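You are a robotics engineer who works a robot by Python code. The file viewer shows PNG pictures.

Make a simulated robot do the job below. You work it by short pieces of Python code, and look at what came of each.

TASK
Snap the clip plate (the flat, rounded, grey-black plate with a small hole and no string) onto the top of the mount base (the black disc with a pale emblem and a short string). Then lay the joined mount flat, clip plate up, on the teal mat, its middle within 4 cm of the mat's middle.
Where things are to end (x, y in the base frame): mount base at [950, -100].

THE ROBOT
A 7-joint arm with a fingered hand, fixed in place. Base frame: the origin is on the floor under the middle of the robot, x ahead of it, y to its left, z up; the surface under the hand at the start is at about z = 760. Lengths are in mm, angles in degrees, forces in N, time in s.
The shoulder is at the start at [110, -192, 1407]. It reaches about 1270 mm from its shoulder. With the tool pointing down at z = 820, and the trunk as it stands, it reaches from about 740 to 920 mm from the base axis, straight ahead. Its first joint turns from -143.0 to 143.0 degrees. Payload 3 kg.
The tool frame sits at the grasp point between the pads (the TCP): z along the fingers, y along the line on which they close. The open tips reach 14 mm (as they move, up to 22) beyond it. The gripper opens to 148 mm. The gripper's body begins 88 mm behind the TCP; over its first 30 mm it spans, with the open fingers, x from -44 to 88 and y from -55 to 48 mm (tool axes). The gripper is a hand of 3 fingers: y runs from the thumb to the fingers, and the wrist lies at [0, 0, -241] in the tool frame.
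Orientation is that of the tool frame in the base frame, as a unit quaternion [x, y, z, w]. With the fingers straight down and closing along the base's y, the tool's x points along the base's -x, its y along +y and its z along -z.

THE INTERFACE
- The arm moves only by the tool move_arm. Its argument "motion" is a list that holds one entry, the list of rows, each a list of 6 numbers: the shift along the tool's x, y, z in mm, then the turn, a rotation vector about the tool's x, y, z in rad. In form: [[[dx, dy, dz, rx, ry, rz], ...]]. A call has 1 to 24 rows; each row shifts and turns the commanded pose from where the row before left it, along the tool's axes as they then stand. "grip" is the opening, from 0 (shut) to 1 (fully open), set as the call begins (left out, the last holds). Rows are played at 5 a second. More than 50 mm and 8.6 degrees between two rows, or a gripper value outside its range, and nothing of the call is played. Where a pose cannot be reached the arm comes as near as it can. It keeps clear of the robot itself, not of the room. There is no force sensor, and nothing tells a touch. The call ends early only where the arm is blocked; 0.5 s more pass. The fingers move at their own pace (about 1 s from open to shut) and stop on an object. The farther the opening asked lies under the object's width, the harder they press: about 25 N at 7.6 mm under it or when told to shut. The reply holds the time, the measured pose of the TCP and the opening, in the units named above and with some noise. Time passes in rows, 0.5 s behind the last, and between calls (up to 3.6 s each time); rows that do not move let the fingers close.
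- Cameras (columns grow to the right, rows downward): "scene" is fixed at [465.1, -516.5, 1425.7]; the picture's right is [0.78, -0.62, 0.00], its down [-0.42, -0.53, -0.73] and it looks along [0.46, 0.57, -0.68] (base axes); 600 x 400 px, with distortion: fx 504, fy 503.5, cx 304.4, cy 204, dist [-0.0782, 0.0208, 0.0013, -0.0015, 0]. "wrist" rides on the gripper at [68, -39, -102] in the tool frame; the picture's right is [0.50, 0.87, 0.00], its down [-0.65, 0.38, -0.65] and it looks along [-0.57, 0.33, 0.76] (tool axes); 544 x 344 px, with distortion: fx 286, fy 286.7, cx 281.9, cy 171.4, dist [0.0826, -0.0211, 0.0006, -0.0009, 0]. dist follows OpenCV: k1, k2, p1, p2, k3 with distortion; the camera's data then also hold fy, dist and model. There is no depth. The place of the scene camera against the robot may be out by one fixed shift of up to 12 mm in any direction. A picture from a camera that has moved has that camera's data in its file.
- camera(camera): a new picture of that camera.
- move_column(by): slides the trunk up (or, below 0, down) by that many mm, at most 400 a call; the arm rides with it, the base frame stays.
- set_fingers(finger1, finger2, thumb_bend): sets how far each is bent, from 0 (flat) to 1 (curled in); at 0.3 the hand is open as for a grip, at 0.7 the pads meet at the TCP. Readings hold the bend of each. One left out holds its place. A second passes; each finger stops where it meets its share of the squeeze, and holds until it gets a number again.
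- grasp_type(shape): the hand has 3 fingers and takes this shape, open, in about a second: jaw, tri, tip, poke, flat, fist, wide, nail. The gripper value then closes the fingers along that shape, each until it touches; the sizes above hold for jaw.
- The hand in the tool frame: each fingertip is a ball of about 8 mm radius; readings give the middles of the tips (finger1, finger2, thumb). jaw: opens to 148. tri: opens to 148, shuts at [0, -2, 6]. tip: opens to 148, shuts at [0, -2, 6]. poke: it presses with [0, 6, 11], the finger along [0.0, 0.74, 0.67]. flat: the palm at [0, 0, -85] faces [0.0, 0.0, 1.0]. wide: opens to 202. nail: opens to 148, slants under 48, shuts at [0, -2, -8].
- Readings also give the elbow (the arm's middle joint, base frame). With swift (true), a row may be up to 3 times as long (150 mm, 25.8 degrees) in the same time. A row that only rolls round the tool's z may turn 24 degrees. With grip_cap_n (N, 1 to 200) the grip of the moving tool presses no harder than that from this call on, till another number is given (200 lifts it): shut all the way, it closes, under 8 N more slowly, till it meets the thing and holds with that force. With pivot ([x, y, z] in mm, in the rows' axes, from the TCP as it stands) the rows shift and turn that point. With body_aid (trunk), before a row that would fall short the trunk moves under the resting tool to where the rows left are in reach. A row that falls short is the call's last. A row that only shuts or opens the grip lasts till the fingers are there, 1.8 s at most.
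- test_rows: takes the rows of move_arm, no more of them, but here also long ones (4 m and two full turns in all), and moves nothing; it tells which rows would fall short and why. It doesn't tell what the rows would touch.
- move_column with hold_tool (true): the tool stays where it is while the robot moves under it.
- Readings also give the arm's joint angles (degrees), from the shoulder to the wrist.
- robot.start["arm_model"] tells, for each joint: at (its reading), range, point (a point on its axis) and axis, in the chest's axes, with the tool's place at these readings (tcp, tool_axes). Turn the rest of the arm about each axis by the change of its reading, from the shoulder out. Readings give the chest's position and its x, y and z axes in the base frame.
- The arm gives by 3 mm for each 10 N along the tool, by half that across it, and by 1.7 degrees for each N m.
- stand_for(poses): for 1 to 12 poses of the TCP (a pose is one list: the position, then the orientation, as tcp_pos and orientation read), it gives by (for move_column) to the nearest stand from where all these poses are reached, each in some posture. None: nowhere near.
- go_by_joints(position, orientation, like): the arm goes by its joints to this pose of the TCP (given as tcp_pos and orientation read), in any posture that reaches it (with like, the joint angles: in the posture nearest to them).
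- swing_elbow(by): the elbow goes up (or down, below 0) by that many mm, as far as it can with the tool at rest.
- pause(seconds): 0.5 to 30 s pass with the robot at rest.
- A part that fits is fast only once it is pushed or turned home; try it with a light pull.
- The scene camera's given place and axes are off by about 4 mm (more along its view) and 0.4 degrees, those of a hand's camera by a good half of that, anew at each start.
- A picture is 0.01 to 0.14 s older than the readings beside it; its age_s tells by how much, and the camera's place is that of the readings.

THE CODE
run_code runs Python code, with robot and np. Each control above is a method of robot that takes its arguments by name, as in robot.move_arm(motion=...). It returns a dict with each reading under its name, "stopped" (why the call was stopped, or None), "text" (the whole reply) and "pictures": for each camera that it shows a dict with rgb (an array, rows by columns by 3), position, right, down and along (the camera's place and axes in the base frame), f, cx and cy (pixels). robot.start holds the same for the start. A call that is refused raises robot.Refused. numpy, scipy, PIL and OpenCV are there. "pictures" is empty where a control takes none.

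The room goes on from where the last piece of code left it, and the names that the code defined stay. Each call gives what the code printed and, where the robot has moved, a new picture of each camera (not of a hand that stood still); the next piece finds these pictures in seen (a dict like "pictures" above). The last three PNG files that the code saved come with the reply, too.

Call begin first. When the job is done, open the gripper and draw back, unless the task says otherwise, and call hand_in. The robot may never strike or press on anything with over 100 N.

Request:
begin()

```text
The code runs in /workdir/runs/start0.
t: 0.0
tcp_pos: [900.9, 82.1, 991.0]
orientation: [0.0, 1.0, 0.001, 0.0]
grip_width: 148.0
shape: jaw
bend: [0.3, 0.3, 0.3]
fingertips: [[70.4, 40.9, 5.5], [-70.4, 41.5, 5.8], [0.5, -81.6, 6.0]]
joint angles: [-1.6, 32.2, -11.9, 2.2, 2.7, -34.8, -64.1]
elbow: [658.5, -33.4, 1289.8]
trunk travel left (down, up): [-525.0, 365.0]
chest position: [1.7, -1.0, 1321.6]
chest axes: [[1.0, 0.0002, -0.0024], [-0.0002, 1.0, 0.0006], [0.0024, -0.0006, 1.0]]
at 0 s; pictures: scene, wrist
```

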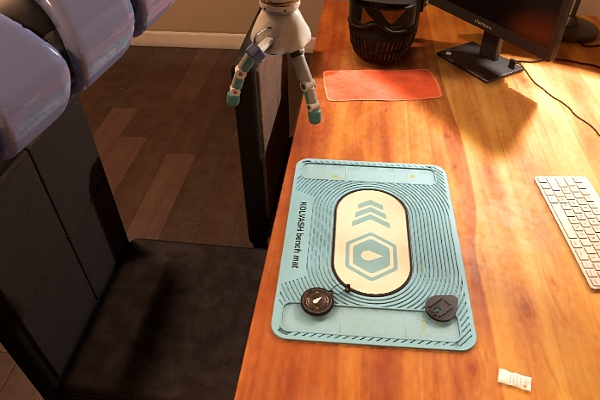

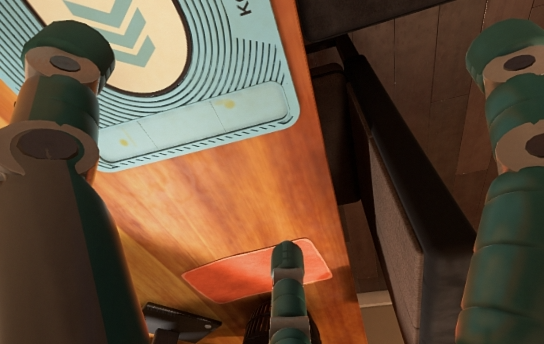

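```python
import cv2, numpy as np
from PIL import Image
from scipy.spatial.transform import Rotation as R
print(robot.start.keys())
print(robot.start['arm_model'])
P=robot.start['pictures']
for k,v in P.items():
    print(k,{a:b for a,b in v.items() if a!='rgb'})
def crop(p,box,s,name):
    im=Image.fromarray(p['rgb'] if isinstance(p,dict) else p).crop(box)
    im=im.resize((im.width*s,im.height*s),Image.BICUBIC); im.save(name)
crop(P['scene'],(260,250,500,370),5,'a.png')
```

```text
dict_keys(['stopped', 'text', 't', 'tcp_pos', 'orientation', 'grip_width', 'shape', 'bend', 'fingertips', 'joint angles', 'elbow', 'trunk travel left (down, up)', 'chest position', 'chest axes', 'pictures', 'arm_model'])
{'at': [-1.64, 32.17, -11.87, 2.15, 2.7, -34.83, -64.08], 'range': [[-141.0, 141.0], [-24.0, 37.0], [-36.0, 36.0], [-17.0, 37.0], [-164.0, 164.0], [-39.0, 39.0], [-172.0, 172.0]], 'point': [[106.6, -191.1, 85.5], [221.1, -188.0, -101.0], [376.9, -167.2, -82.8], [659.6, -31.1, -31.4], [728.8, 2.5, -11.2], [896.0, 83.7, -86.6], [896.2, 83.7, -146.6]], 'axis': [[0.0024, -0.0006, -1.0], [0.0858, -2.9988, 0.0021], [0.2319, 0.0052, -1.9865], [1.7041, -3.6139, 0.1894], [0.8698, 0.4234, 0.2533], [1.3119, -2.698, 0.0053], [0.0037, -0.0002, -1.0]], 'slides': [False, False, False, False, False, False, False], 'tcp': [896.9, 83.6, -327.3], 'tool_axes': [[-1.0, -0.0002, -0.0037], [-0.0002, 1.0, -0.0002], [0.0037, -0.0002, -1.0]]}
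scene {'position': array([ 465.1, -516.5, 1425.7]), 'right': array([ 0.7815, -0.6239,  0.    ]), 'down': array([-0.4243, -0.5316, -0.7331]), 'along': array([ 0.4573,  0.5729, -0.6802]), 'f': 504.0, 'cx': 304.4, 'cy': 204.0, 'fy': 503.5, 'dist': array([-0.0782,  0.0208,  0.0013, -0.0015,  0.    ]), 'model': 'radial', 'age_s': 0.035}
wrist {'position': array([ 834.1,   42.2, 1092.6]), 'right': array([-0.501 ,  0.8654,  0.001 ]), 'down': array([0.6553, 0.3786, 0.6537]), 'along': array([ 0.5653,  0.3281, -0.7568]), 'f': 286.0, 'cx': 281.9, 'cy': 171.4, 'fy': 286.7, 'dist': array([ 0.0826, -0.0211,  0.0006, -0.0009,  0.    ]), 'model': 'radial', 'age_s': 0.037}
at 0 s; pictures: a.png
```

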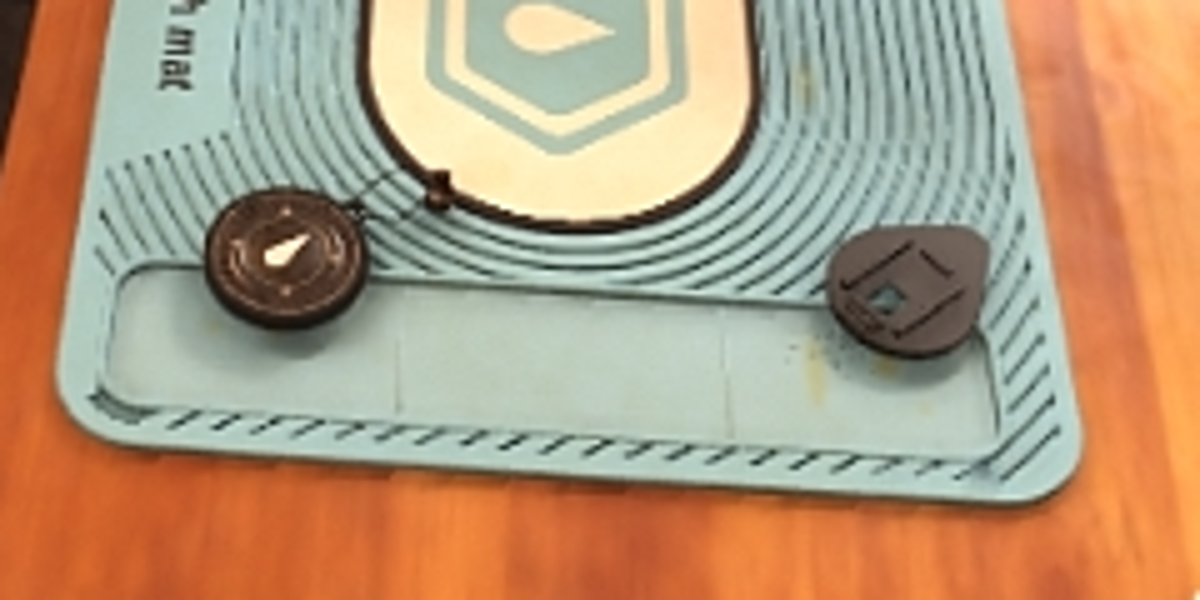

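```python
def K(p): return np.array([[p['f'],0,p['cx']],[0,p['fy'],p['cy']],[0,0,1]])
def ray(p,u,v):
    x=cv2.undistortPoints(np.array([[[u,v]]],float),K(p),np.array(p['dist'],float))[0,0]
    d=p['right']*x[0]+p['down']*x[1]+p['along']
    return d/np.linalg.norm(d)
def bp(p,u,v,z):
    d=ray(p,u,v); o=p['position']; return o+d*(z-o[2])/d[2]
def proj(p,X):
    X=np.atleast_2d(np.array(X,float))-p['position']
    C=np.stack([X@p['right'],X@p['down'],X@p['along']],1)
    uv,_=cv2.projectPoints(C,np.zeros(3),np.zeros(3),K(p),np.array(p['dist'],float))
    return uv[:,0,:]
def tri(obs):
    A=np.zeros((3,3));b=np.zeros(3)
    for p,u,v in obs:
        d=ray(p,u,v);M=np.eye(3)-np.outer(d,d);A+=M;b+=M@p['position']
    X=np.linalg.solve(A,b)
    return X,[np.round(proj(p,X)[0]-[u,v],1) for p,u,v in obs]
np.set_printoptions(precision=2,suppress=True)
s=P['scene']
for n,(u,v) in dict(base=(317.3,300),clip=(441.5,307.5),anchor=(348,288),c1=(297,158),c2=(443,165),c3=(478,352),c4=(270,338)).items():
    print(n,bp(s,u,v,762),bp(s,u,v,775))
print(bp(s,301,300,775),bp(s,334,300,775))
print(proj(s,[950,-100,762]))
```

```text
base [ 785.76 -148.13  762.  ] [ 779.48 -155.35  775.  ]
clip [ 930.9 -284.2  762. ] [ 921.77 -288.75  775.  ]
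anchor [ 840.58 -161.11  762.  ] [ 833.23 -168.07  775.  ]
c1 [989.68 166.16 762.  ] [979.4  152.79 775.  ]
c2 [1218.46  -46.08  762.  ] [1203.7   -55.29  775.  ]
c3 [ 911.37 -372.02  762.  ] [ 902.63 -374.85  775.  ]
c4 [ 685.03 -157.84  762.  ] [ 680.72 -164.86  775.  ]
[ 759.4  -139.28  775.  ] [ 800.05 -171.84  775.  ]
[[370.09 236.76]]
at 0 s; pictures: none, as the robot has not moved
```

```python
def Rdown(yaw):  # yaw about base z from the start orientation
    return R.from_euler('z',yaw,degrees=True)*R.from_quat([0,1,0,0])
def pose(p,r): return list(map(float,p))+list(map(float,r.as_quat()))
for yaw in [0,-45,-90,45,90,180]:
    r=robot.stand_for(poses=[pose(p,Rdown(yaw)) for p in [(782,-152,772),(925,-287,772),(950,-100,772),(782,-152,880),(925,-287,880),(950,-100,880)]])
    print(yaw,r['text'])
```

```text
0 by: None
-45 by: None
-90 by: None
45 by: None
90 by: None
180 by: None
at 0 s; pictures: scene, wrist
```

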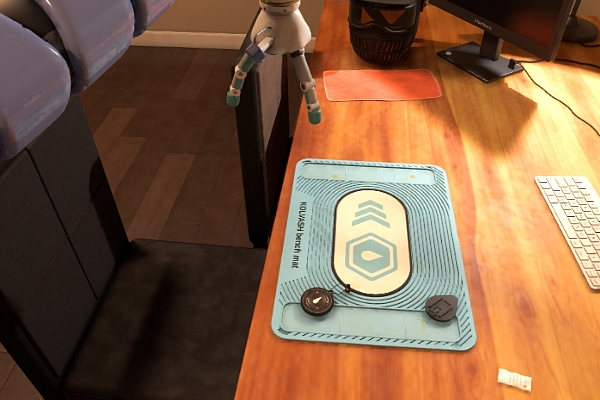

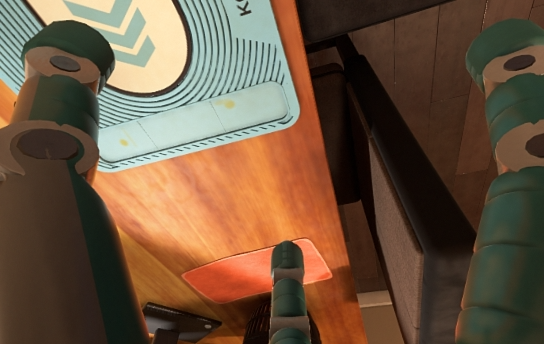

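```python
for p in [(782,-152,772),(925,-287,772),(950,-100,772),(782,-152,880),(925,-287,880),(950,-100,880)]:
    print(p,[robot.stand_for(poses=[pose(p,Rdown(yaw))])['text'] for yaw in [0,-90,90]])
```

```text
(782, -152, 772) ['by: 0.0', 'by: 0.0', 'by: 0.0']
(925, -287, 772) ['by: -300.0', 'by: -300.0', 'by: -300.0']
(950, -100, 772) ['by: -200.0', 'by: -200.0', 'by: -200.0']
(782, -152, 880) ['by: 100.0', 'by: 100.0', 'by: 100.0']
(925, -287, 880) ['by: -200.0', 'by: -200.0', 'by: -200.0']
(950, -100, 880) ['by: -100.0', 'by: -100.0', 'by: -100.0']
at 0 s; pictures: scene, wrist
```

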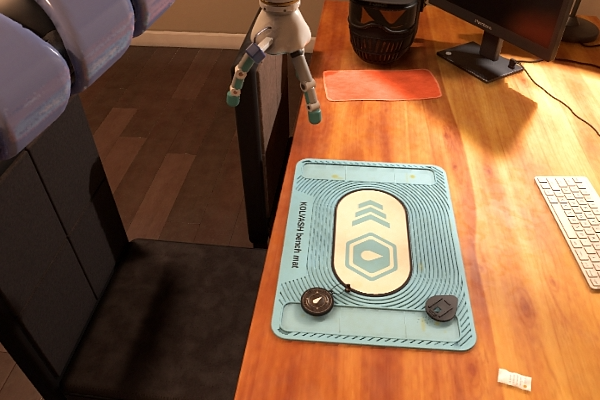

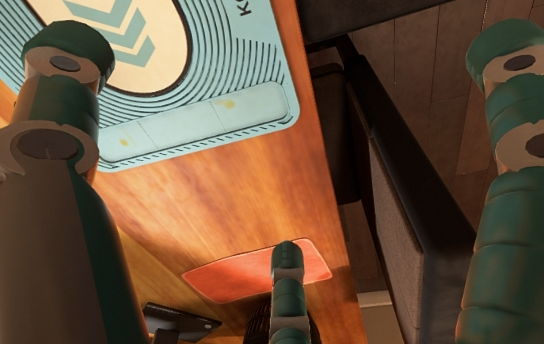

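```python
g=(255*(s['rgb']/255.)**0.5).astype(np.uint8)
crop(g,(0,0,600,400),2,'a.png')
for z in (420,450,480):
    print(z,[bp(s,u,v,z).round() for u,v in [(130,240),(265,248),(58,398)]])
print([bp(s,u,v,760).round() for u,v in [(325,0),(268,248),(235,398)]])
```

```text
420 [array([677., 516., 420.]), array([950., 261., 420.]), array([359., 184., 420.])]
450 [array([670., 485., 450.]), array([936., 238., 450.]), array([362., 163., 450.])]
480 [array([664., 454., 480.]), array([921., 214., 480.]), array([366., 142., 480.])]
[array([1633.,  829.,  760.]), array([790.,  -5., 760.]), array([ 592., -205.,  760.])]
at 0 s; pictures: a.png
```

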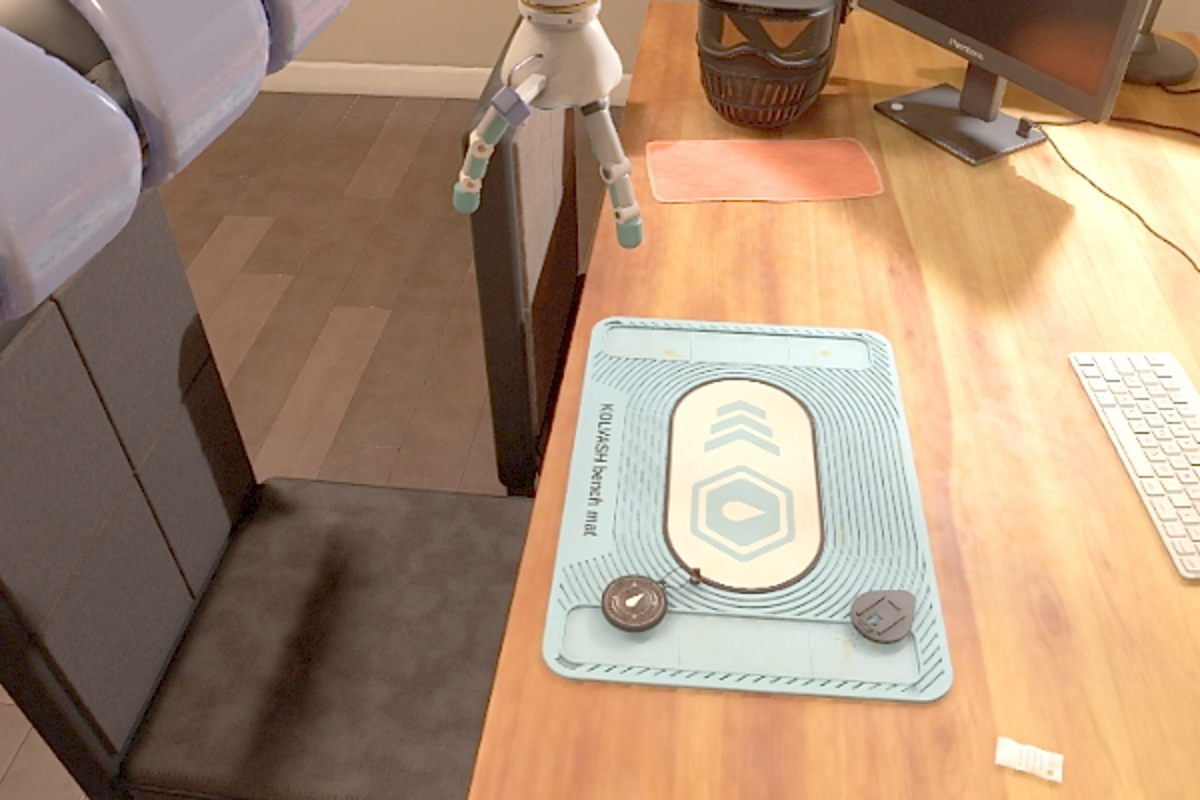

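```python
ST={'r':robot.start}
def upd(r):
    if 'tcp_pos' in r: ST['r']=r
    return r
def cur():
    r=ST['r']; return np.array(r['tcp_pos'],float),R.from_quat(r['orientation'])
def rows_to(p0,r0,p1,r1,step=30,astep=7):
    p1=np.array(p1,float)
    rv=(r0.inv()*r1).as_rotvec()
    n=int(max(1,np.ceil(np.linalg.norm(p1-p0)/step),np.ceil(np.degrees(np.linalg.norm(rv))/astep)))
    rows=[]
    for i in range(n):
        ri=r0*R.from_rotvec(rv*i/n)
        rows.append([float(x) for x in list(ri.inv().apply((p1-p0)/n))+list(rv/n)])
    return rows
def brief(r):
    p=np.array(r['tcp_pos']);q=R.from_quat(r['orientation'])
    e=(q*R.from_quat([0,1,0,0]).inv()).as_euler('zyx',degrees=True)
    print('t',r['t'],'p',p,'ypr',e,'w',r['grip_width'],'stop',r['stopped'],'J',r['joint angles'],'chestz',r['chest position'][2])
def test(p1,r1,**k):
    p0,r0=cur(); rows=rows_to(p0,r0,p1,r1,**k)
    print(robot.test_rows(motion=[rows[:24]])['text'])
def go(p1,r1=None,step=30,astep=7,q=False,**kw):
    p0,r0=cur()
    if r1 is None: r1=r0
    rows=rows_to(p0,r0,p1,r1,step,astep)
    for i in range(0,len(rows),24):
        r=upd(robot.move_arm(motion=[rows[i:i+24]],**kw))
        if r['stopped']: print(r['text']); break
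    if not q: brief(r)
    return r
def cam(n='wrist'):
    r=robot.camera(camera=n); return r['pictures'][n]
test((790,-150,840),Rdown(0))
test((800,-170,840),Rdown(45))
test((800,-170,860),Rdown(90))
```

```text
would fall short: row 8, 9, 10 (row 8: joint 3, 6 at its end (1 is at the shoulder); short by 19.0 mm and 0.0 degrees; the last pose is in reach with the trunk moved by 50.0 mm; with body_aid the robot looks for a place from which the rows are in reach)
fingertips at the last pose, as now bent (base frame): [[718.0, -108.0, 834.0], [860.0, -108.0, 834.0], [789.0, -231.0, 835.0]]
would fall short: row 10 (row 10: joint 3, 6 at its end (1 is at the shoulder); short by 19.0 mm and 3.0 degrees; the last pose is in reach with the trunk moved by 50.0 mm; with body_aid the robot looks for a place from which the rows are in reach)
fingertips at the last pose, as now bent (base frame): [[720.0, -191.0, 835.0], [821.0, -90.0, 835.0], [857.0, -227.0, 835.0]]
would fall short: row 10, 11, 12, 13 (row 10: joint 3, 6 at its end (1 is at the shoulder); short by 10.0 mm and 3.0 degrees; the last pose is in reach with the trunk moved by 50.0 mm; with body_aid the robot looks for a place from which the rows are in reach)
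fingertips at the last pose, as now bent (base frame): [[758.0, -241.0, 855.0], [758.0, -99.0, 855.0], [881.0, -170.0, 855.0]]
at 0 s; pictures: scene, wrist
```

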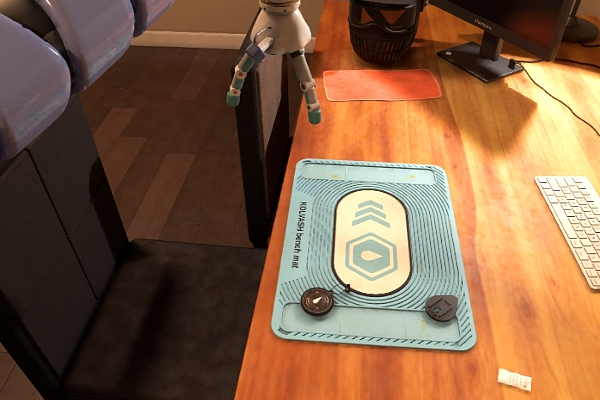

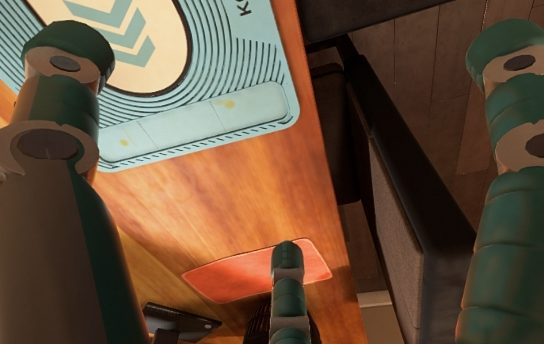

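```python
from scipy.optimize import least_squares
AM=robot.start['arm_model']
at=np.array(AM['at']);rng=np.array(AM['range']);pts=np.array(AM['point']);axs=np.array(AM['axis'])
def fk(q):
    Rm=np.eye(3);t=np.zeros(3)
    for i in range(7):
        Ri=R.from_rotvec(axs[i]*np.radians(q[i]-at[i])).as_matrix()
        t=t+Rm@(pts[i]-Ri@pts[i]);Rm=Rm@Ri
    return Rm@np.array(AM['tcp'])+t, Rm@np.array(AM['tool_axes']).T
def ik(p,r,q0=None):
    Rt=r.as_matrix()
    def f(q):
        a,b=fk(q); return np.r_[a-p,300*R.from_matrix(b@Rt.T).as_rotvec()]
    s_=least_squares(f,at if q0 is None else q0,bounds=(rng[:,0],rng[:,1]),max_nfev=60)
    return s_.x,np.linalg.norm(s_.fun)
for dz in range(-700,-149,50):
    line=''
    for x in range(740,1021,20):
        q,e=ik(np.array([x,-190,dz]),Rdown(0)); line+=' %3d'%e
    print(dz,line)
print('    ',' '.join('%3d'%(x%1000) for x in range(740,1021,20)))
```

```text
-700    0   0   0   0   0   0   0   4  19  33  48  63  78  93 115
-650    0   0   0   0   0   4   0   0   1  15  30  45  60  75  91
-600    0   0   0   0   0   2   3   1   0   0  15  30  46  61  76
-550    0   0   0   0   0   0   0   9  10   0   3  18  33  49  64
-500    0   0   0   0   0   0   1   0   0   4   4   9  24  39  55
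-450    0   0   0   0   0   0   0   0   0   4   2   2  17  33  48
-400    8   4   0   1   1   1   0   0   0   4   0   0  13  28  44
-350   52  43   0   0   0   1   1   0   3   0   0   7  11  27  42
-300   33  37  22   7   0   0  16   0   0   6   1   9  12  27  43
-250   52  37  22   7   0   0   2   0   3   2   0   2  16  31  46
-200   65  50  36  25  17   8   0   0   0   5   6  18  24  38  53
-150   90  79  69  61  45  46  37  28  12   6  11  26  34  48  62
     740 760 780 800 820 840 860 880 900 920 940 960 980   0  20
at 0 s; pictures: none, as the robot has not moved
```

```python
r=upd(robot.move_column(by=80));brief(r)
test((775,-175,850),Rdown(0))
test((775,-175,850),Rdown(45))
```

```text
t 1.6 p [ 901.    83.3 1070.2] ypr [0.   0.   0.11] w 148.0 stop None J [-1.6, 32.1, -11.9, 2.3, 2.7, -34.9, -64.1] chestz 1402.0
every row is in reach
fingertips at the last pose, as now bent (base frame): [[703.0, -135.0, 846.0], [845.0, -135.0, 846.0], [774.0, -258.0, 846.0]]
every row is in reach
fingertips at the last pose, as now bent (base frame): [[695.0, -197.0, 846.0], [795.0, -97.0, 846.0], [832.0, -234.0, 846.0]]
at 2 s; pictures: scene, wrist
```

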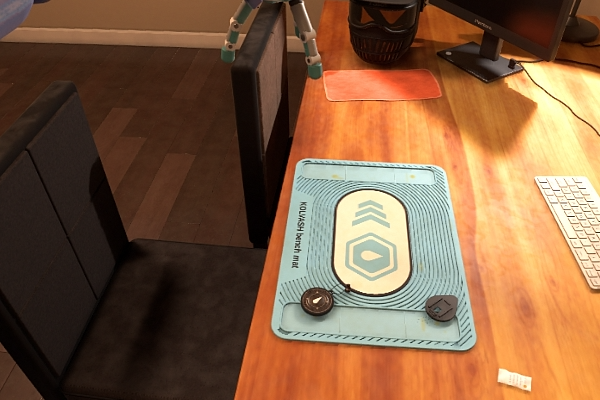

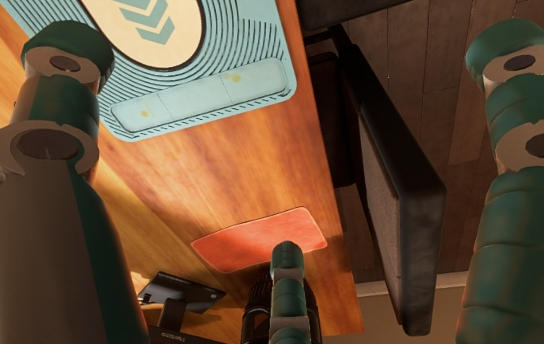

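```python
S0=seen['scene']
r=go((775,-175,850),Rdown(0))
r=go((775,-165,820),Rdown(0))
w1=cam(); crop(w1,(140,0,400,220),4,'a.png')
```

```text
t 5.7 p [ 773.6 -174.6  852.6] ypr [0.   0.   0.11] w 148.0 stop None J [31.0, 11.6, -31.7, 18.2, -54.7, -38.6, -103.9] chestz 1401.4
t 6.8 p [ 776.2 -167.4  820.5] ypr [ 0.    0.   -0.23] w 148.0 stop None J [31.3, 11.2, -30.8, 17.2, -52.5, -37.2, -101.3] chestz 1401.4
at 7 s; pictures: scene, wrist, a.png
```

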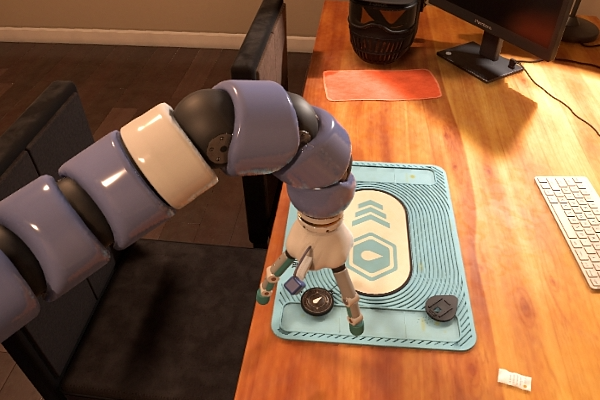

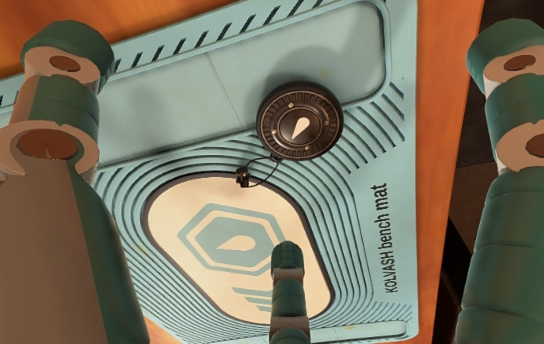

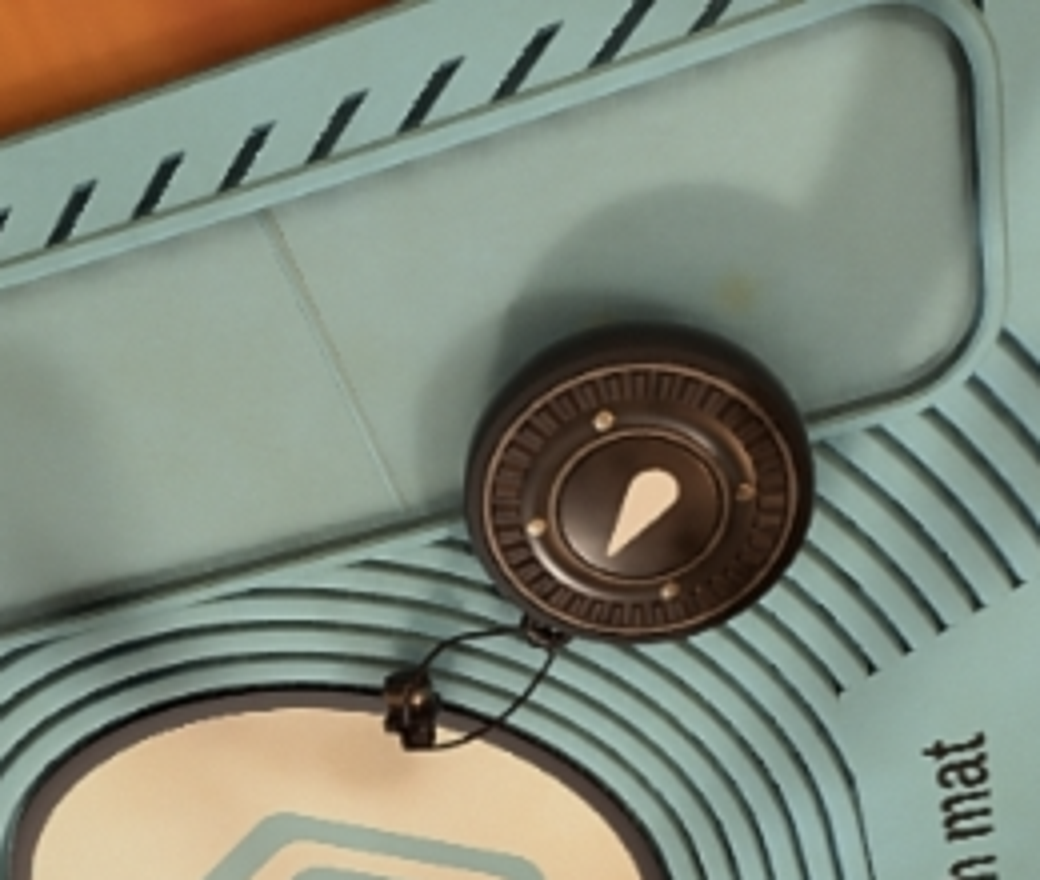

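```python
test((790,-165,820),Rdown(60))
r=go((790,-165,820),Rdown(60))
w2=cam(); crop(w2,(170,20,400,220),4,'a.png')
test((790,-140,820),Rdown(150))
```

```text
every row is in reach
fingertips at the last pose, as now bent (base frame): [[718.0, -205.0, 812.0], [789.0, -82.0, 812.0], [860.0, -205.0, 812.0]]
t 9.0 p [ 790.5 -163.3  819. ] ypr [60.16 -0.06 -0.1 ] w 148.0 stop None J [37.6, 11.9, -33.1, 14.5, -51.9, -36.2, -157.0] chestz 1397.8
would fall short: row 4, 5, 6, 7, 8, 9, 10, 13 (row 4: joint 3, 7 at its end (1 is at the shoulder); short by 2.0 mm and 7.0 degrees; another posture of the arm reaches the last pose; with body_aid the robot looks for a place from which the rows are in reach)
fingertips at the last pose, as now bent (base frame): [[830.0, -212.0, 813.0], [707.0, -141.0, 814.0], [830.0, -70.0, 814.0]]
at 9 s; pictures: scene, wrist, a.png
```

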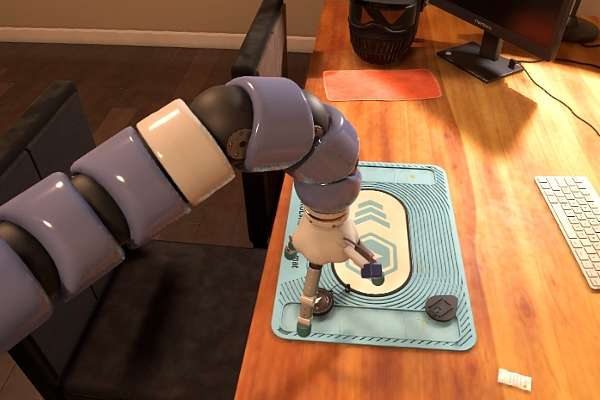

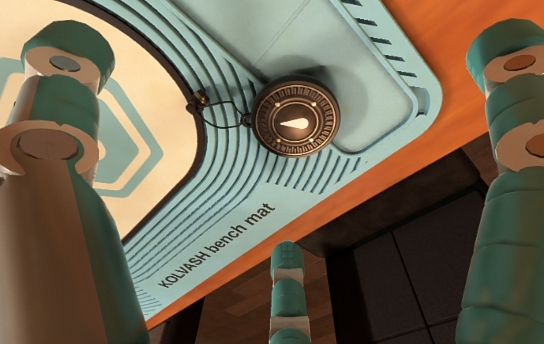

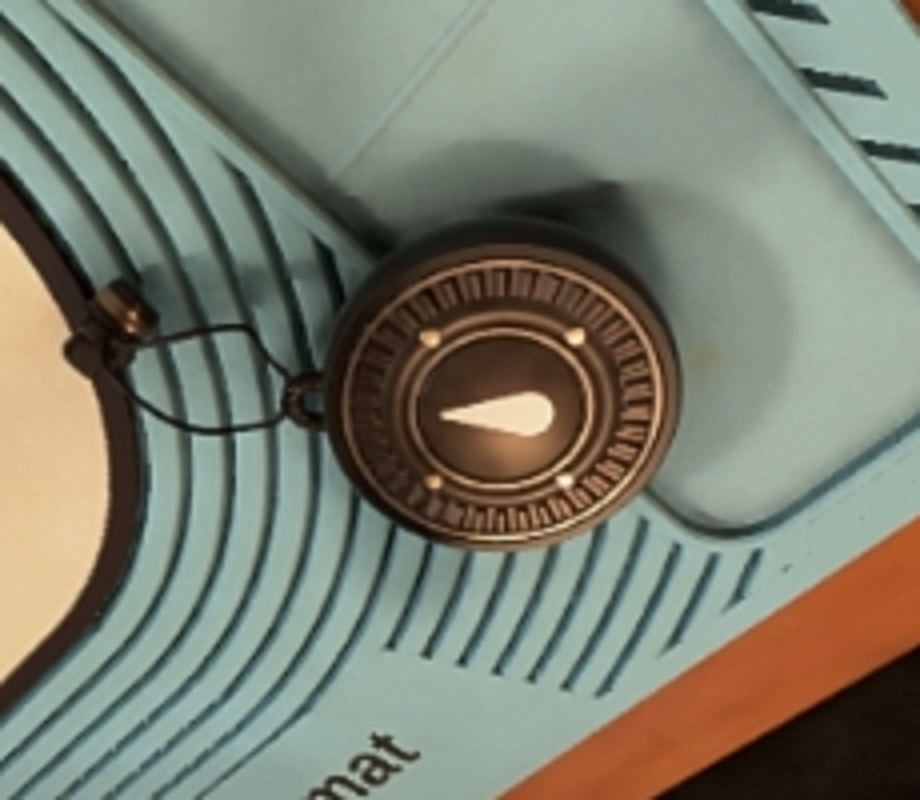

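```python
def c1(x,y): return (140+(x+.5)/4-.5,(y+.5)/4-.5)
def c2(x,y): return (170+(x+.5)/4-.5,20+(y+.5)/4-.5)
pairs={'tip':((609,556),(439,415)),'s1':((537,526),(430,339)),'s2':((603,420),(576,336)),'s3':((745,491),(565,482)),'s4':((669,592),(433,483)),'stain':((738,289),(706,356)),'anchor':((410,712),(108,330))}
for k,(a,b) in pairs.items():
    print(k,tri([(w1,*c1(*a)),(w2,*c2(*b))]))
r=go((785,-140,820),Rdown(-70))
w3=cam(); crop(w3,(170,20,400,220),4,'a.png')
```

```text
tip (array([ 790.26, -152.52,  775.46]), [array([-0.9, -1.6]), array([-0.6,  1.9])])
s1 (array([ 791.47, -164.42,  774.86]), [array([-1. , -1.6]), array([-0.6,  1.9])])
s2 (array([ 771.19, -165.22,  775.75]), [array([-1.2, -1.9]), array([-0.8,  2.1])])
s3 (array([ 770.84, -140.96,  775.36]), [array([-0.7, -1.3]), array([-0.5,  1.3])])
s4 (array([ 791.17, -140.91,  775.82]), [array([-0.8, -1.4]), array([-0.5,  1.5])])
stain (array([ 749.99, -156.12,  764.74]), [array([-1.2, -2. ]), array([-0.9,  2. ])])
anchor (array([ 836.58, -164.59,  773.26]), [array([-0.8, -1.3]), array([-0.5,  1.9])])
t 13.4 p [ 784.5 -140.9  820. ] ypr [-70.21  -0.13   0.19] w 148.0 stop None J [22.5, 12.0, -25.3, 18.2, -43.0, -37.9, -27.6] chestz 1412.8
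at 13 s; pictures: scene, wrist, a.png
```

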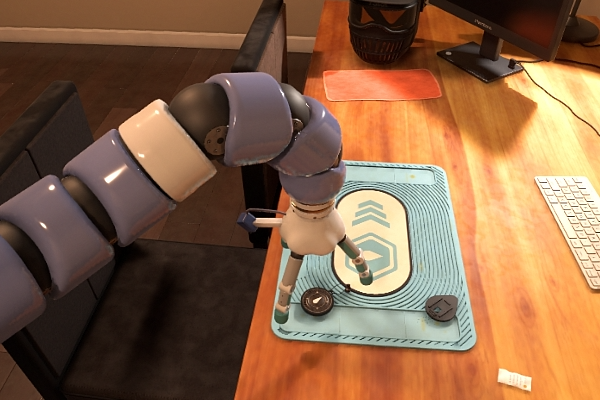

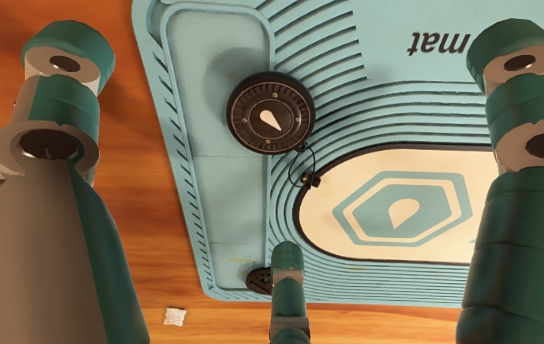

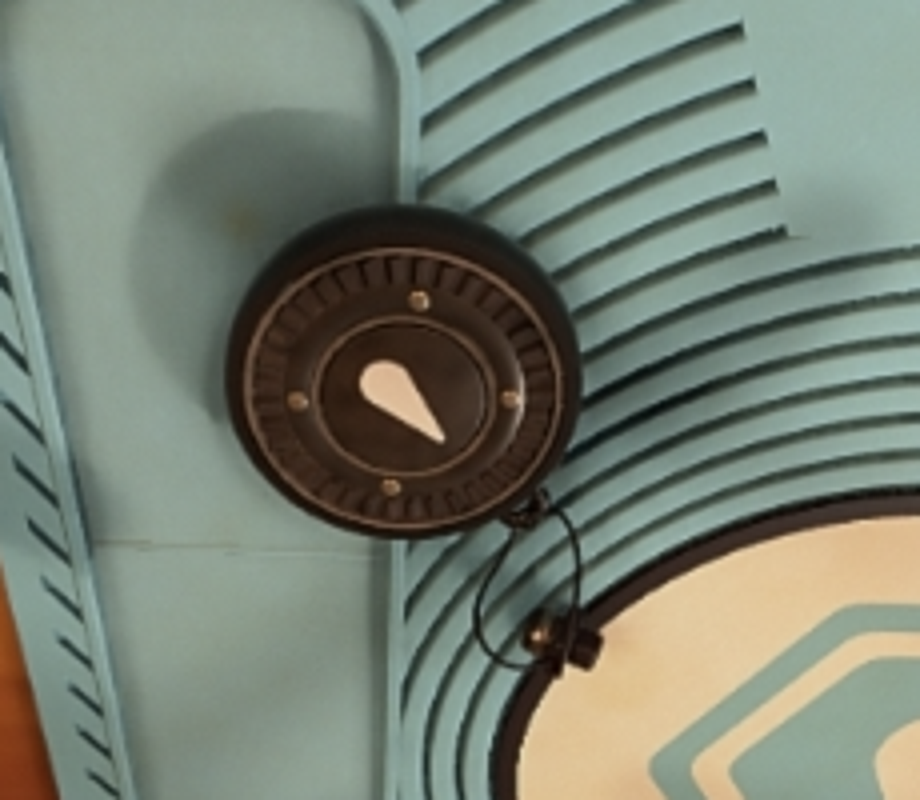

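```python
p3={'tip':(443,441),'s1':(391,487),'s2':(297,400),'s3':(419,299),'s4':(510,398),'stain':(238,219)}
for k in p3:
    a,b=pairs[k]
    print(k,tri([(w1,*c1(*a)),(w2,*c2(*b)),(w3,*c2(*p3[k]))]))
r=go((860,-220,840),Rdown(-70))
test((915,-275,825),Rdown(-70))
```

```text
tip (array([ 791.5 , -152.53,  776.45]), [array([-2. ,  0.8]), array([-2.8,  2.7]), array([-3.5, -3.4])])
s1 (array([ 792.8 , -164.34,  775.79]), [array([-2.,  1.]), array([-3.1,  2.8]), array([-3.6, -3.3])])
s2 (array([ 772.75, -164.81,  775.83]), [array([-2. ,  0.7]), array([-3.7,  2.9]), array([-4.3, -3.2])])
s3 (array([ 772.32, -140.8 ,  775.96]), [array([-1.9,  1.3]), array([-2.8,  2.1]), array([-4.3, -3.8])])
s4 (array([ 792.49, -140.61,  776.26]), [array([-1.5,  0.7]), array([-2.7,  2.4]), array([-3.5, -3.2])])
stain (array([ 751.44, -155.98,  765.13]), [array([-2.4,  0.7]), array([-3.2,  2.5]), array([-4.3, -3.4])])
t 14.8 p [ 859.9 -218.5  839.6] ypr [-70.21   0.04  -0.25] w 148.0 stop None J [32.1, 18.3, -22.4, 11.3, -25.3, -35.8, -20.8] chestz 1403.3
every row is in reach
fingertips at the last pose, as now bent (base frame): [[929.0, -195.0, 819.0], [978.0, -328.0, 819.0], [838.0, -304.0, 819.0]]
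at 15 s; pictures: scene, wrist
```

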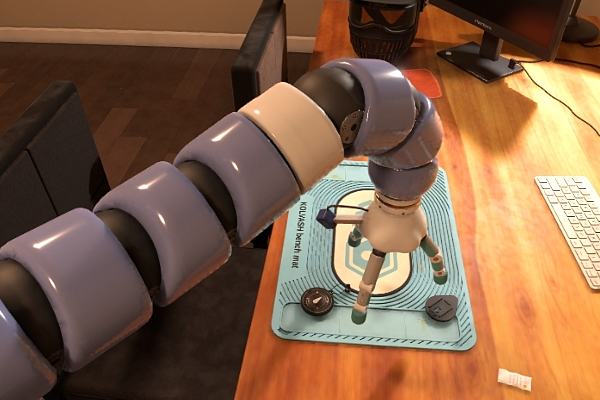

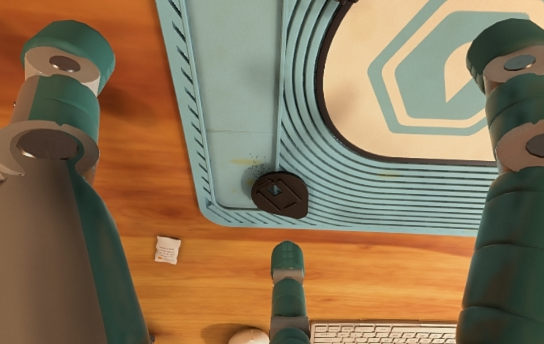

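```python
w4=seen['wrist']
r=go((918,-278,820),Rdown(-70))
w5=cam()
def gam(p,g=0.6): return (255*(p['rgb']/255.)**g).astype(np.uint8)
crop(gam(w5),(200,50,360,190),6,'a.png')
test((918,-295,820),Rdown(0))
```

```text
t 17.4 p [ 917.4 -278.2  820.5] ypr [-69.48   0.19   0.13] w 148.0 stop None J [17.5, 26.0, -7.7, 1.3, -3.1, -27.8, -22.5] chestz 1404.3
every row is in reach
fingertips at the last pose, as now bent (base frame): [[848.0, -254.0, 814.0], [990.0, -255.0, 814.0], [918.0, -378.0, 814.0]]
at 17 s; pictures: scene, wrist, a.png
```

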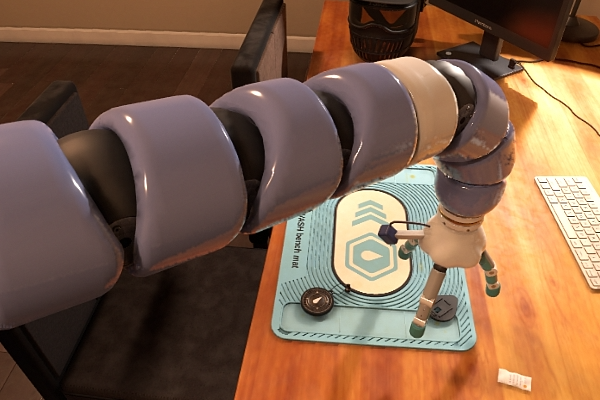

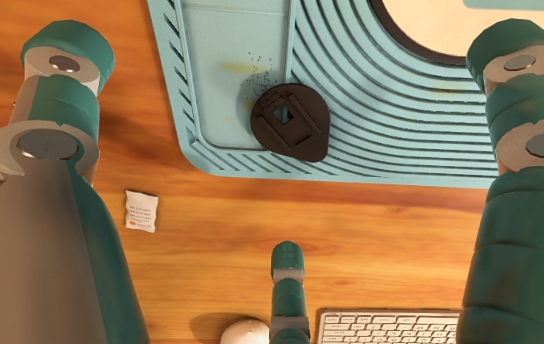

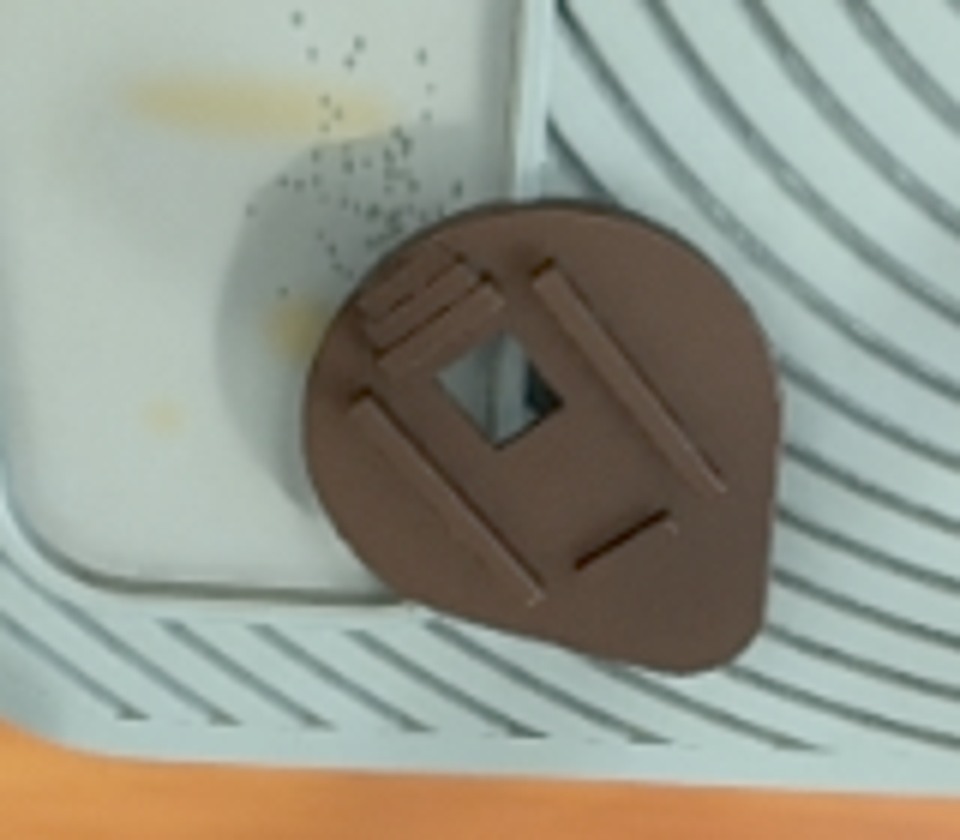

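```python
r=go((915,-298,818),Rdown(10))
w6=cam();crop(gam(w6),(200,50,360,190),6,'a.png')
test((925,-275,818),Rdown(-150))
```

```text
t 20.6 p [ 915.  -299.1  817.9] ypr [ 9.64  0.   -0.  ] w 148.0 stop None J [18.6, 26.5, -7.5, 0.1, -2.7, -26.9, -103.2] chestz 1404.1
would fall short: row 23 (row 23: the arm can't take that pose from this posture; short by 3.0 mm and 3.0 degrees; the last pose is in reach with the trunk moved by -50.0 mm; with body_aid the robot looks for a place from which the rows are in reach)
fingertips at the last pose, as now bent (base frame): [[1007.0, -274.0, 812.0], [884.0, -346.0, 811.0], [884.0, -204.0, 812.0]]
at 21 s; pictures: scene, wrist, a.png
```

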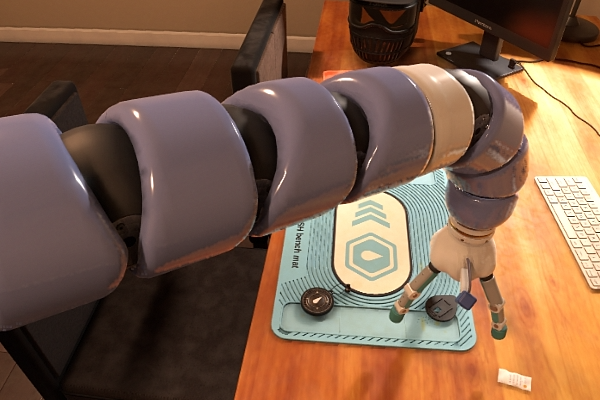

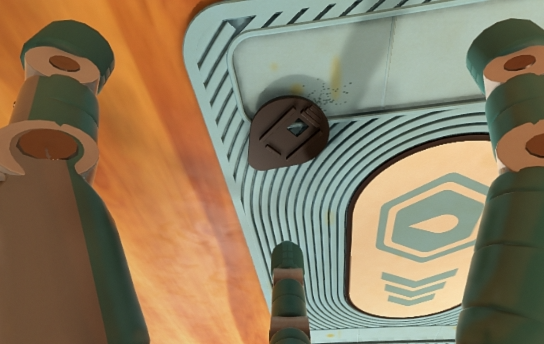

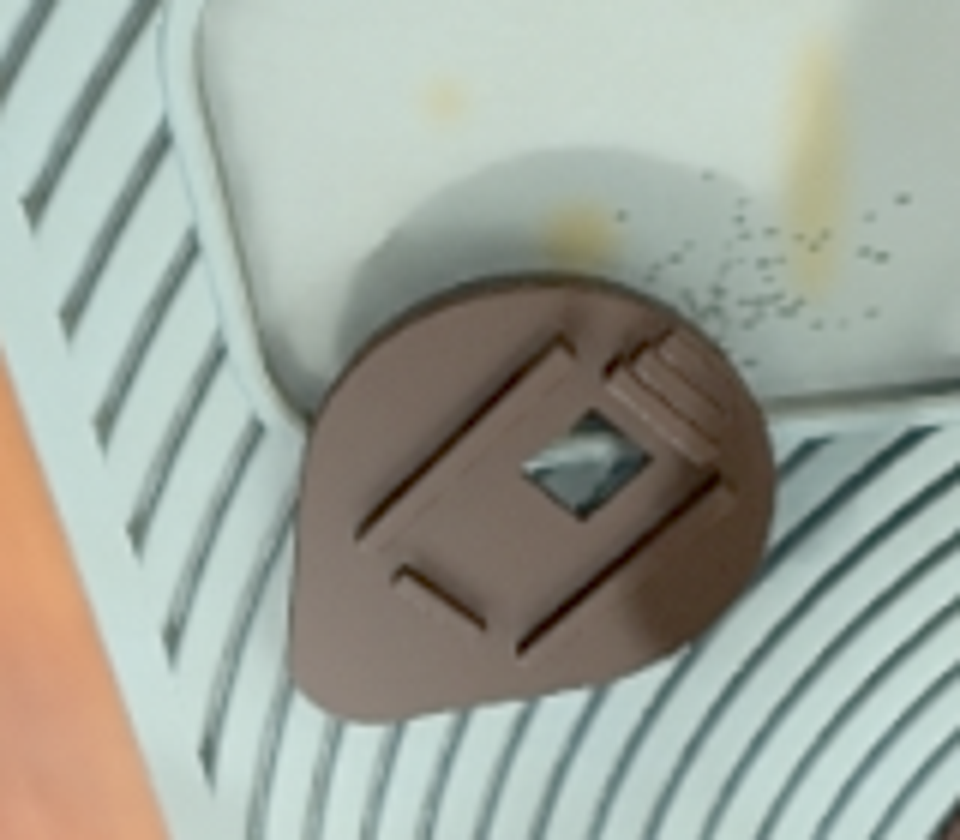

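```python
r=go((915,-272,818),Rdown(-140),astep=8)
w7=cam();crop(gam(w7),(200,50,360,190),6,'a.png')
```

```text
t 25.6 p [ 914.2 -271.4  817.2] ypr [-139.91    0.01    0.36] w 148.0 stop None J [-7.6, 27.9, 9.0, -2.0, 2.3, -25.2, 39.1] chestz 1403.6
at 26 s; pictures: scene, wrist, a.png
```

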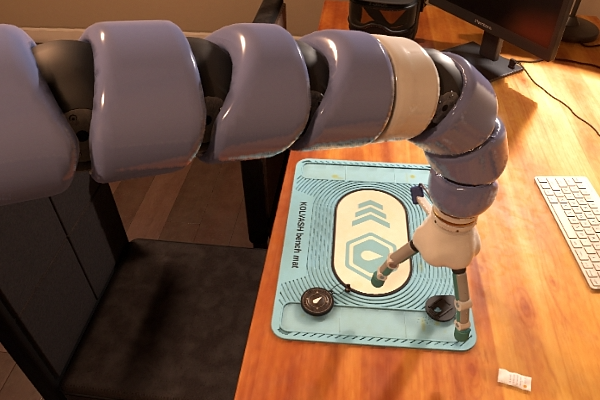

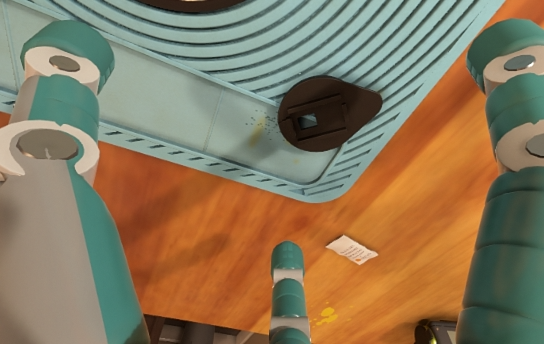

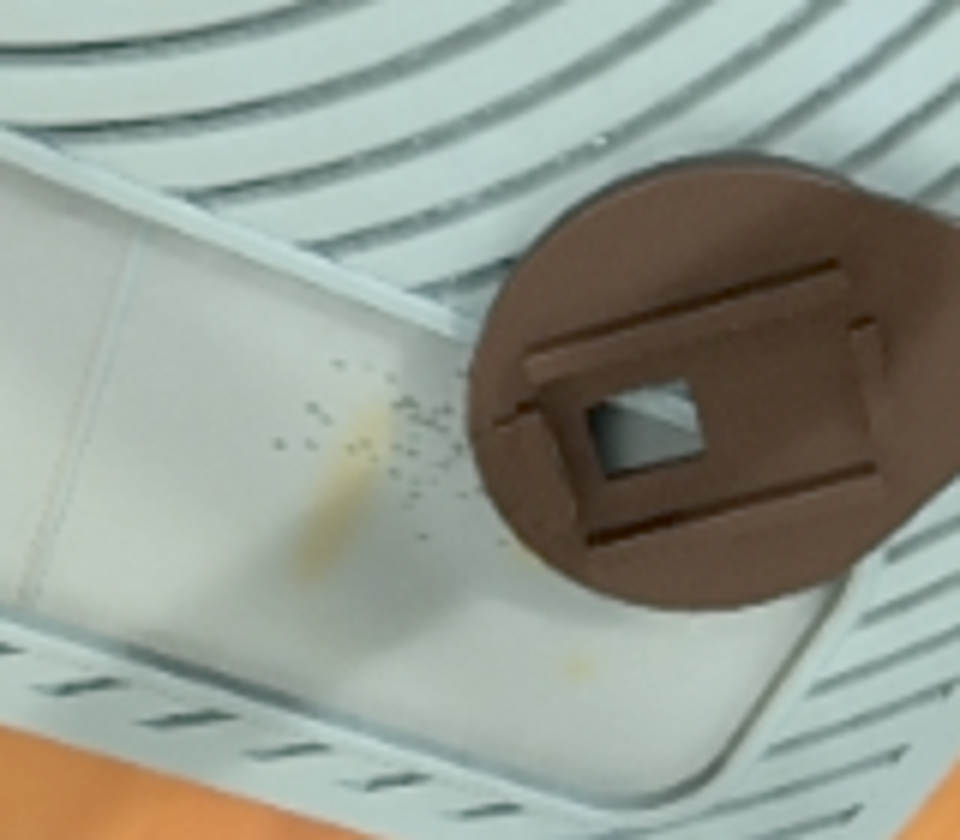

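```python
def c5(x,y): return (200+(x+.5)/6-.5,50+(y+.5)/6-.5)
OBS={}
for k in p3:
    a,b=pairs[k]; OBS[k]=[(w1,*c1(*a)),(w2,*c2(*b)),(w3,*c2(*p3[k]))]
for k,v in dict(A=[(437,377),(592,407),(607,479)],B=[(505,330),(652,460),(585,408)],C=[(565,403),(583,520),(685,380)],D=[(500,449),(522,468),(707,453)],st2=[(163,415),(442,100),(577,667)],d1=[(297,18),(903,199),(279,443)],d2=[(421,55),(871,313),(338,363)]).items():
    OBS[k]=[(w,*c5(*x)) for w,x in zip((w5,w6,w7),v)]
def corr(p,x):
    M=np.stack([p['right'],p['down'],p['along']],1)
    M2=M@R.from_rotvec(np.radians(x[3:6])).as_matrix()
    q=dict(p); q['position']=p['position']+M@x[:3]; q['right'],q['down'],q['along']=M2.T
    return q
keys=list(OBS)
def res(x):
    out=list(x[:3]/2.0)+list(x[3:6]/0.25)
    for i,k in enumerate(keys):
        for p,u,v in OBS[k]: out+=list((proj(corr(p,x),x[6+3*i:9+3*i])[0]-[u,v])/1.0)
    return np.array(out)
x0=np.r_[np.zeros(6),np.concatenate([tri(OBS[k])[0] for k in keys])]
so=least_squares(res,x0); HE=so.x[:6]; print(HE,np.sqrt(np.mean(so.fun[6:]**2)))
PT={k:so.x[6+3*i:9+3*i] for i,k in enumerate(keys)}
for k in keys: print(k,PT[k],tri([(corr(p,HE),u,v) for p,u,v in OBS[k]])[1])
def ortho(p,c,z,half=45,s=10,g=0.6):
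    # top view: up = +x, left = +y
    n=2*half*s; ii,jj=np.mgrid[0:n,0:n]
    X=np.stack([c[0]+half-(ii+.5)/s,c[1]+half-(jj+.5)/s,np.full(ii.shape,z,float)],-1).reshape(-1,3)
    Xc=X-p['position'];C=np.stack([Xc@p['right'],Xc@p['down'],Xc@p['along']],1)
    x=C[:,0]/C[:,2];y=C[:,1]/C[:,2];k1,k2,q1,q2,_=p['dist'];r2=x*x+y*y;f=1+k1*r2+k2*r2*r2
    u=p['f']*(x*f+2*q1*x*y+q2*(r2+2*x*x))+p['cx'];v=p['fy']*(y*f+q1*(r2+2*y*y)+2*q2*x*y)+p['cy']
    im=cv2.remap(gam(p,g),u.reshape(n,n).astype(np.float32),v.reshape(n,n).astype(np.float32),cv2.INTER_CUBIC)
    im=np.ascontiguousarray(im)
    for t in range(-half//10*10,half+1,10):
        for t2 in range(-half//10*10,half+1,10):
            cv2.circle(im,(int((half+t)*s),int((half+t2)*s)),2 if (t or t2) else 4,(255,0,0),-1)
    return im
zc=np.mean([PT[k][2] for k in 'ABCD'])
Image.fromarray(np.hstack([ortho(corr(w,HE),(925,-288),zc,40,7) for w in (w5,w6,w7)])).save('a.png')
Image.fromarray(np.hstack([ortho(corr(w,HE),(782,-153),PT['tip'][2],40,7) for w in (w1,w2,w3)])).save('b.png')
```

```text
[-2.55  1.38  1.14 -0.12 -0.17  0.17] 0.4520358119250167
tip [ 792.49 -154.48  779.94] [array([-0.4,  0.8]), array([ 0.6, -0.3]), array([ 0.1, -0.5])]
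s1 [ 793.67 -166.01  779.38] [array([-0.3,  1. ]), array([ 0.5, -0.4]), array([-0.1, -0.6])]
s2 [ 774.04 -166.29  779.27] [array([-0.1,  0.7]), array([ 0.2, -0.4]), array([-0.2, -0.4])]
s3 [ 773.79 -142.83  779.29] [array([-0.1,  1.2]), array([ 0.5, -0.7]), array([-0.1, -0.6])]
s4 [ 793.54 -142.82  779.68] [array([-0. ,  0.6]), array([ 0.4, -0.5]), array([ 0.1, -0.2])]
stain [ 753.21 -157.45  768.71] [array([-0.3,  0.7]), array([ 0.6, -0.4]), array([ 0.2, -0.3])]
A [ 916.61 -288.68  776.49] [array([ 0.5, -0.1]), array([-0.5,  0. ]), array([-0.5,  0.2])]
B [ 917.08 -280.46  776.61] [array([ 0.7, -0. ]), array([-0.4, -0.2]), array([-0.5,  0.3])]
C [ 926.76 -280.97  776.37] [array([ 0.6, -0.1]), array([-0.6, -0. ]), array([-0.6,  0.3])]
D [ 926.5  -289.31  776.08] [array([ 0.1, -0.3]), array([-0.9,  0.5]), array([-0.8,  0. ])]
st2 [ 905.03 -315.66  769.42] [array([ 0.5, -0.1]), array([-0.1, -0.3]), array([-0.1,  0.3])]
d1 [ 885.79 -277.95  769.46] [array([ 0.5, -0.5]), array([-0.2, -0.1]), array([0. , 0.5])]
d2 [ 895.04 -271.78  769.35] [array([ 0.7, -0.3]), array([-0.1, -0.2]), array([0.1, 0.5])]
at 26 s; pictures: a.png, b.png
```

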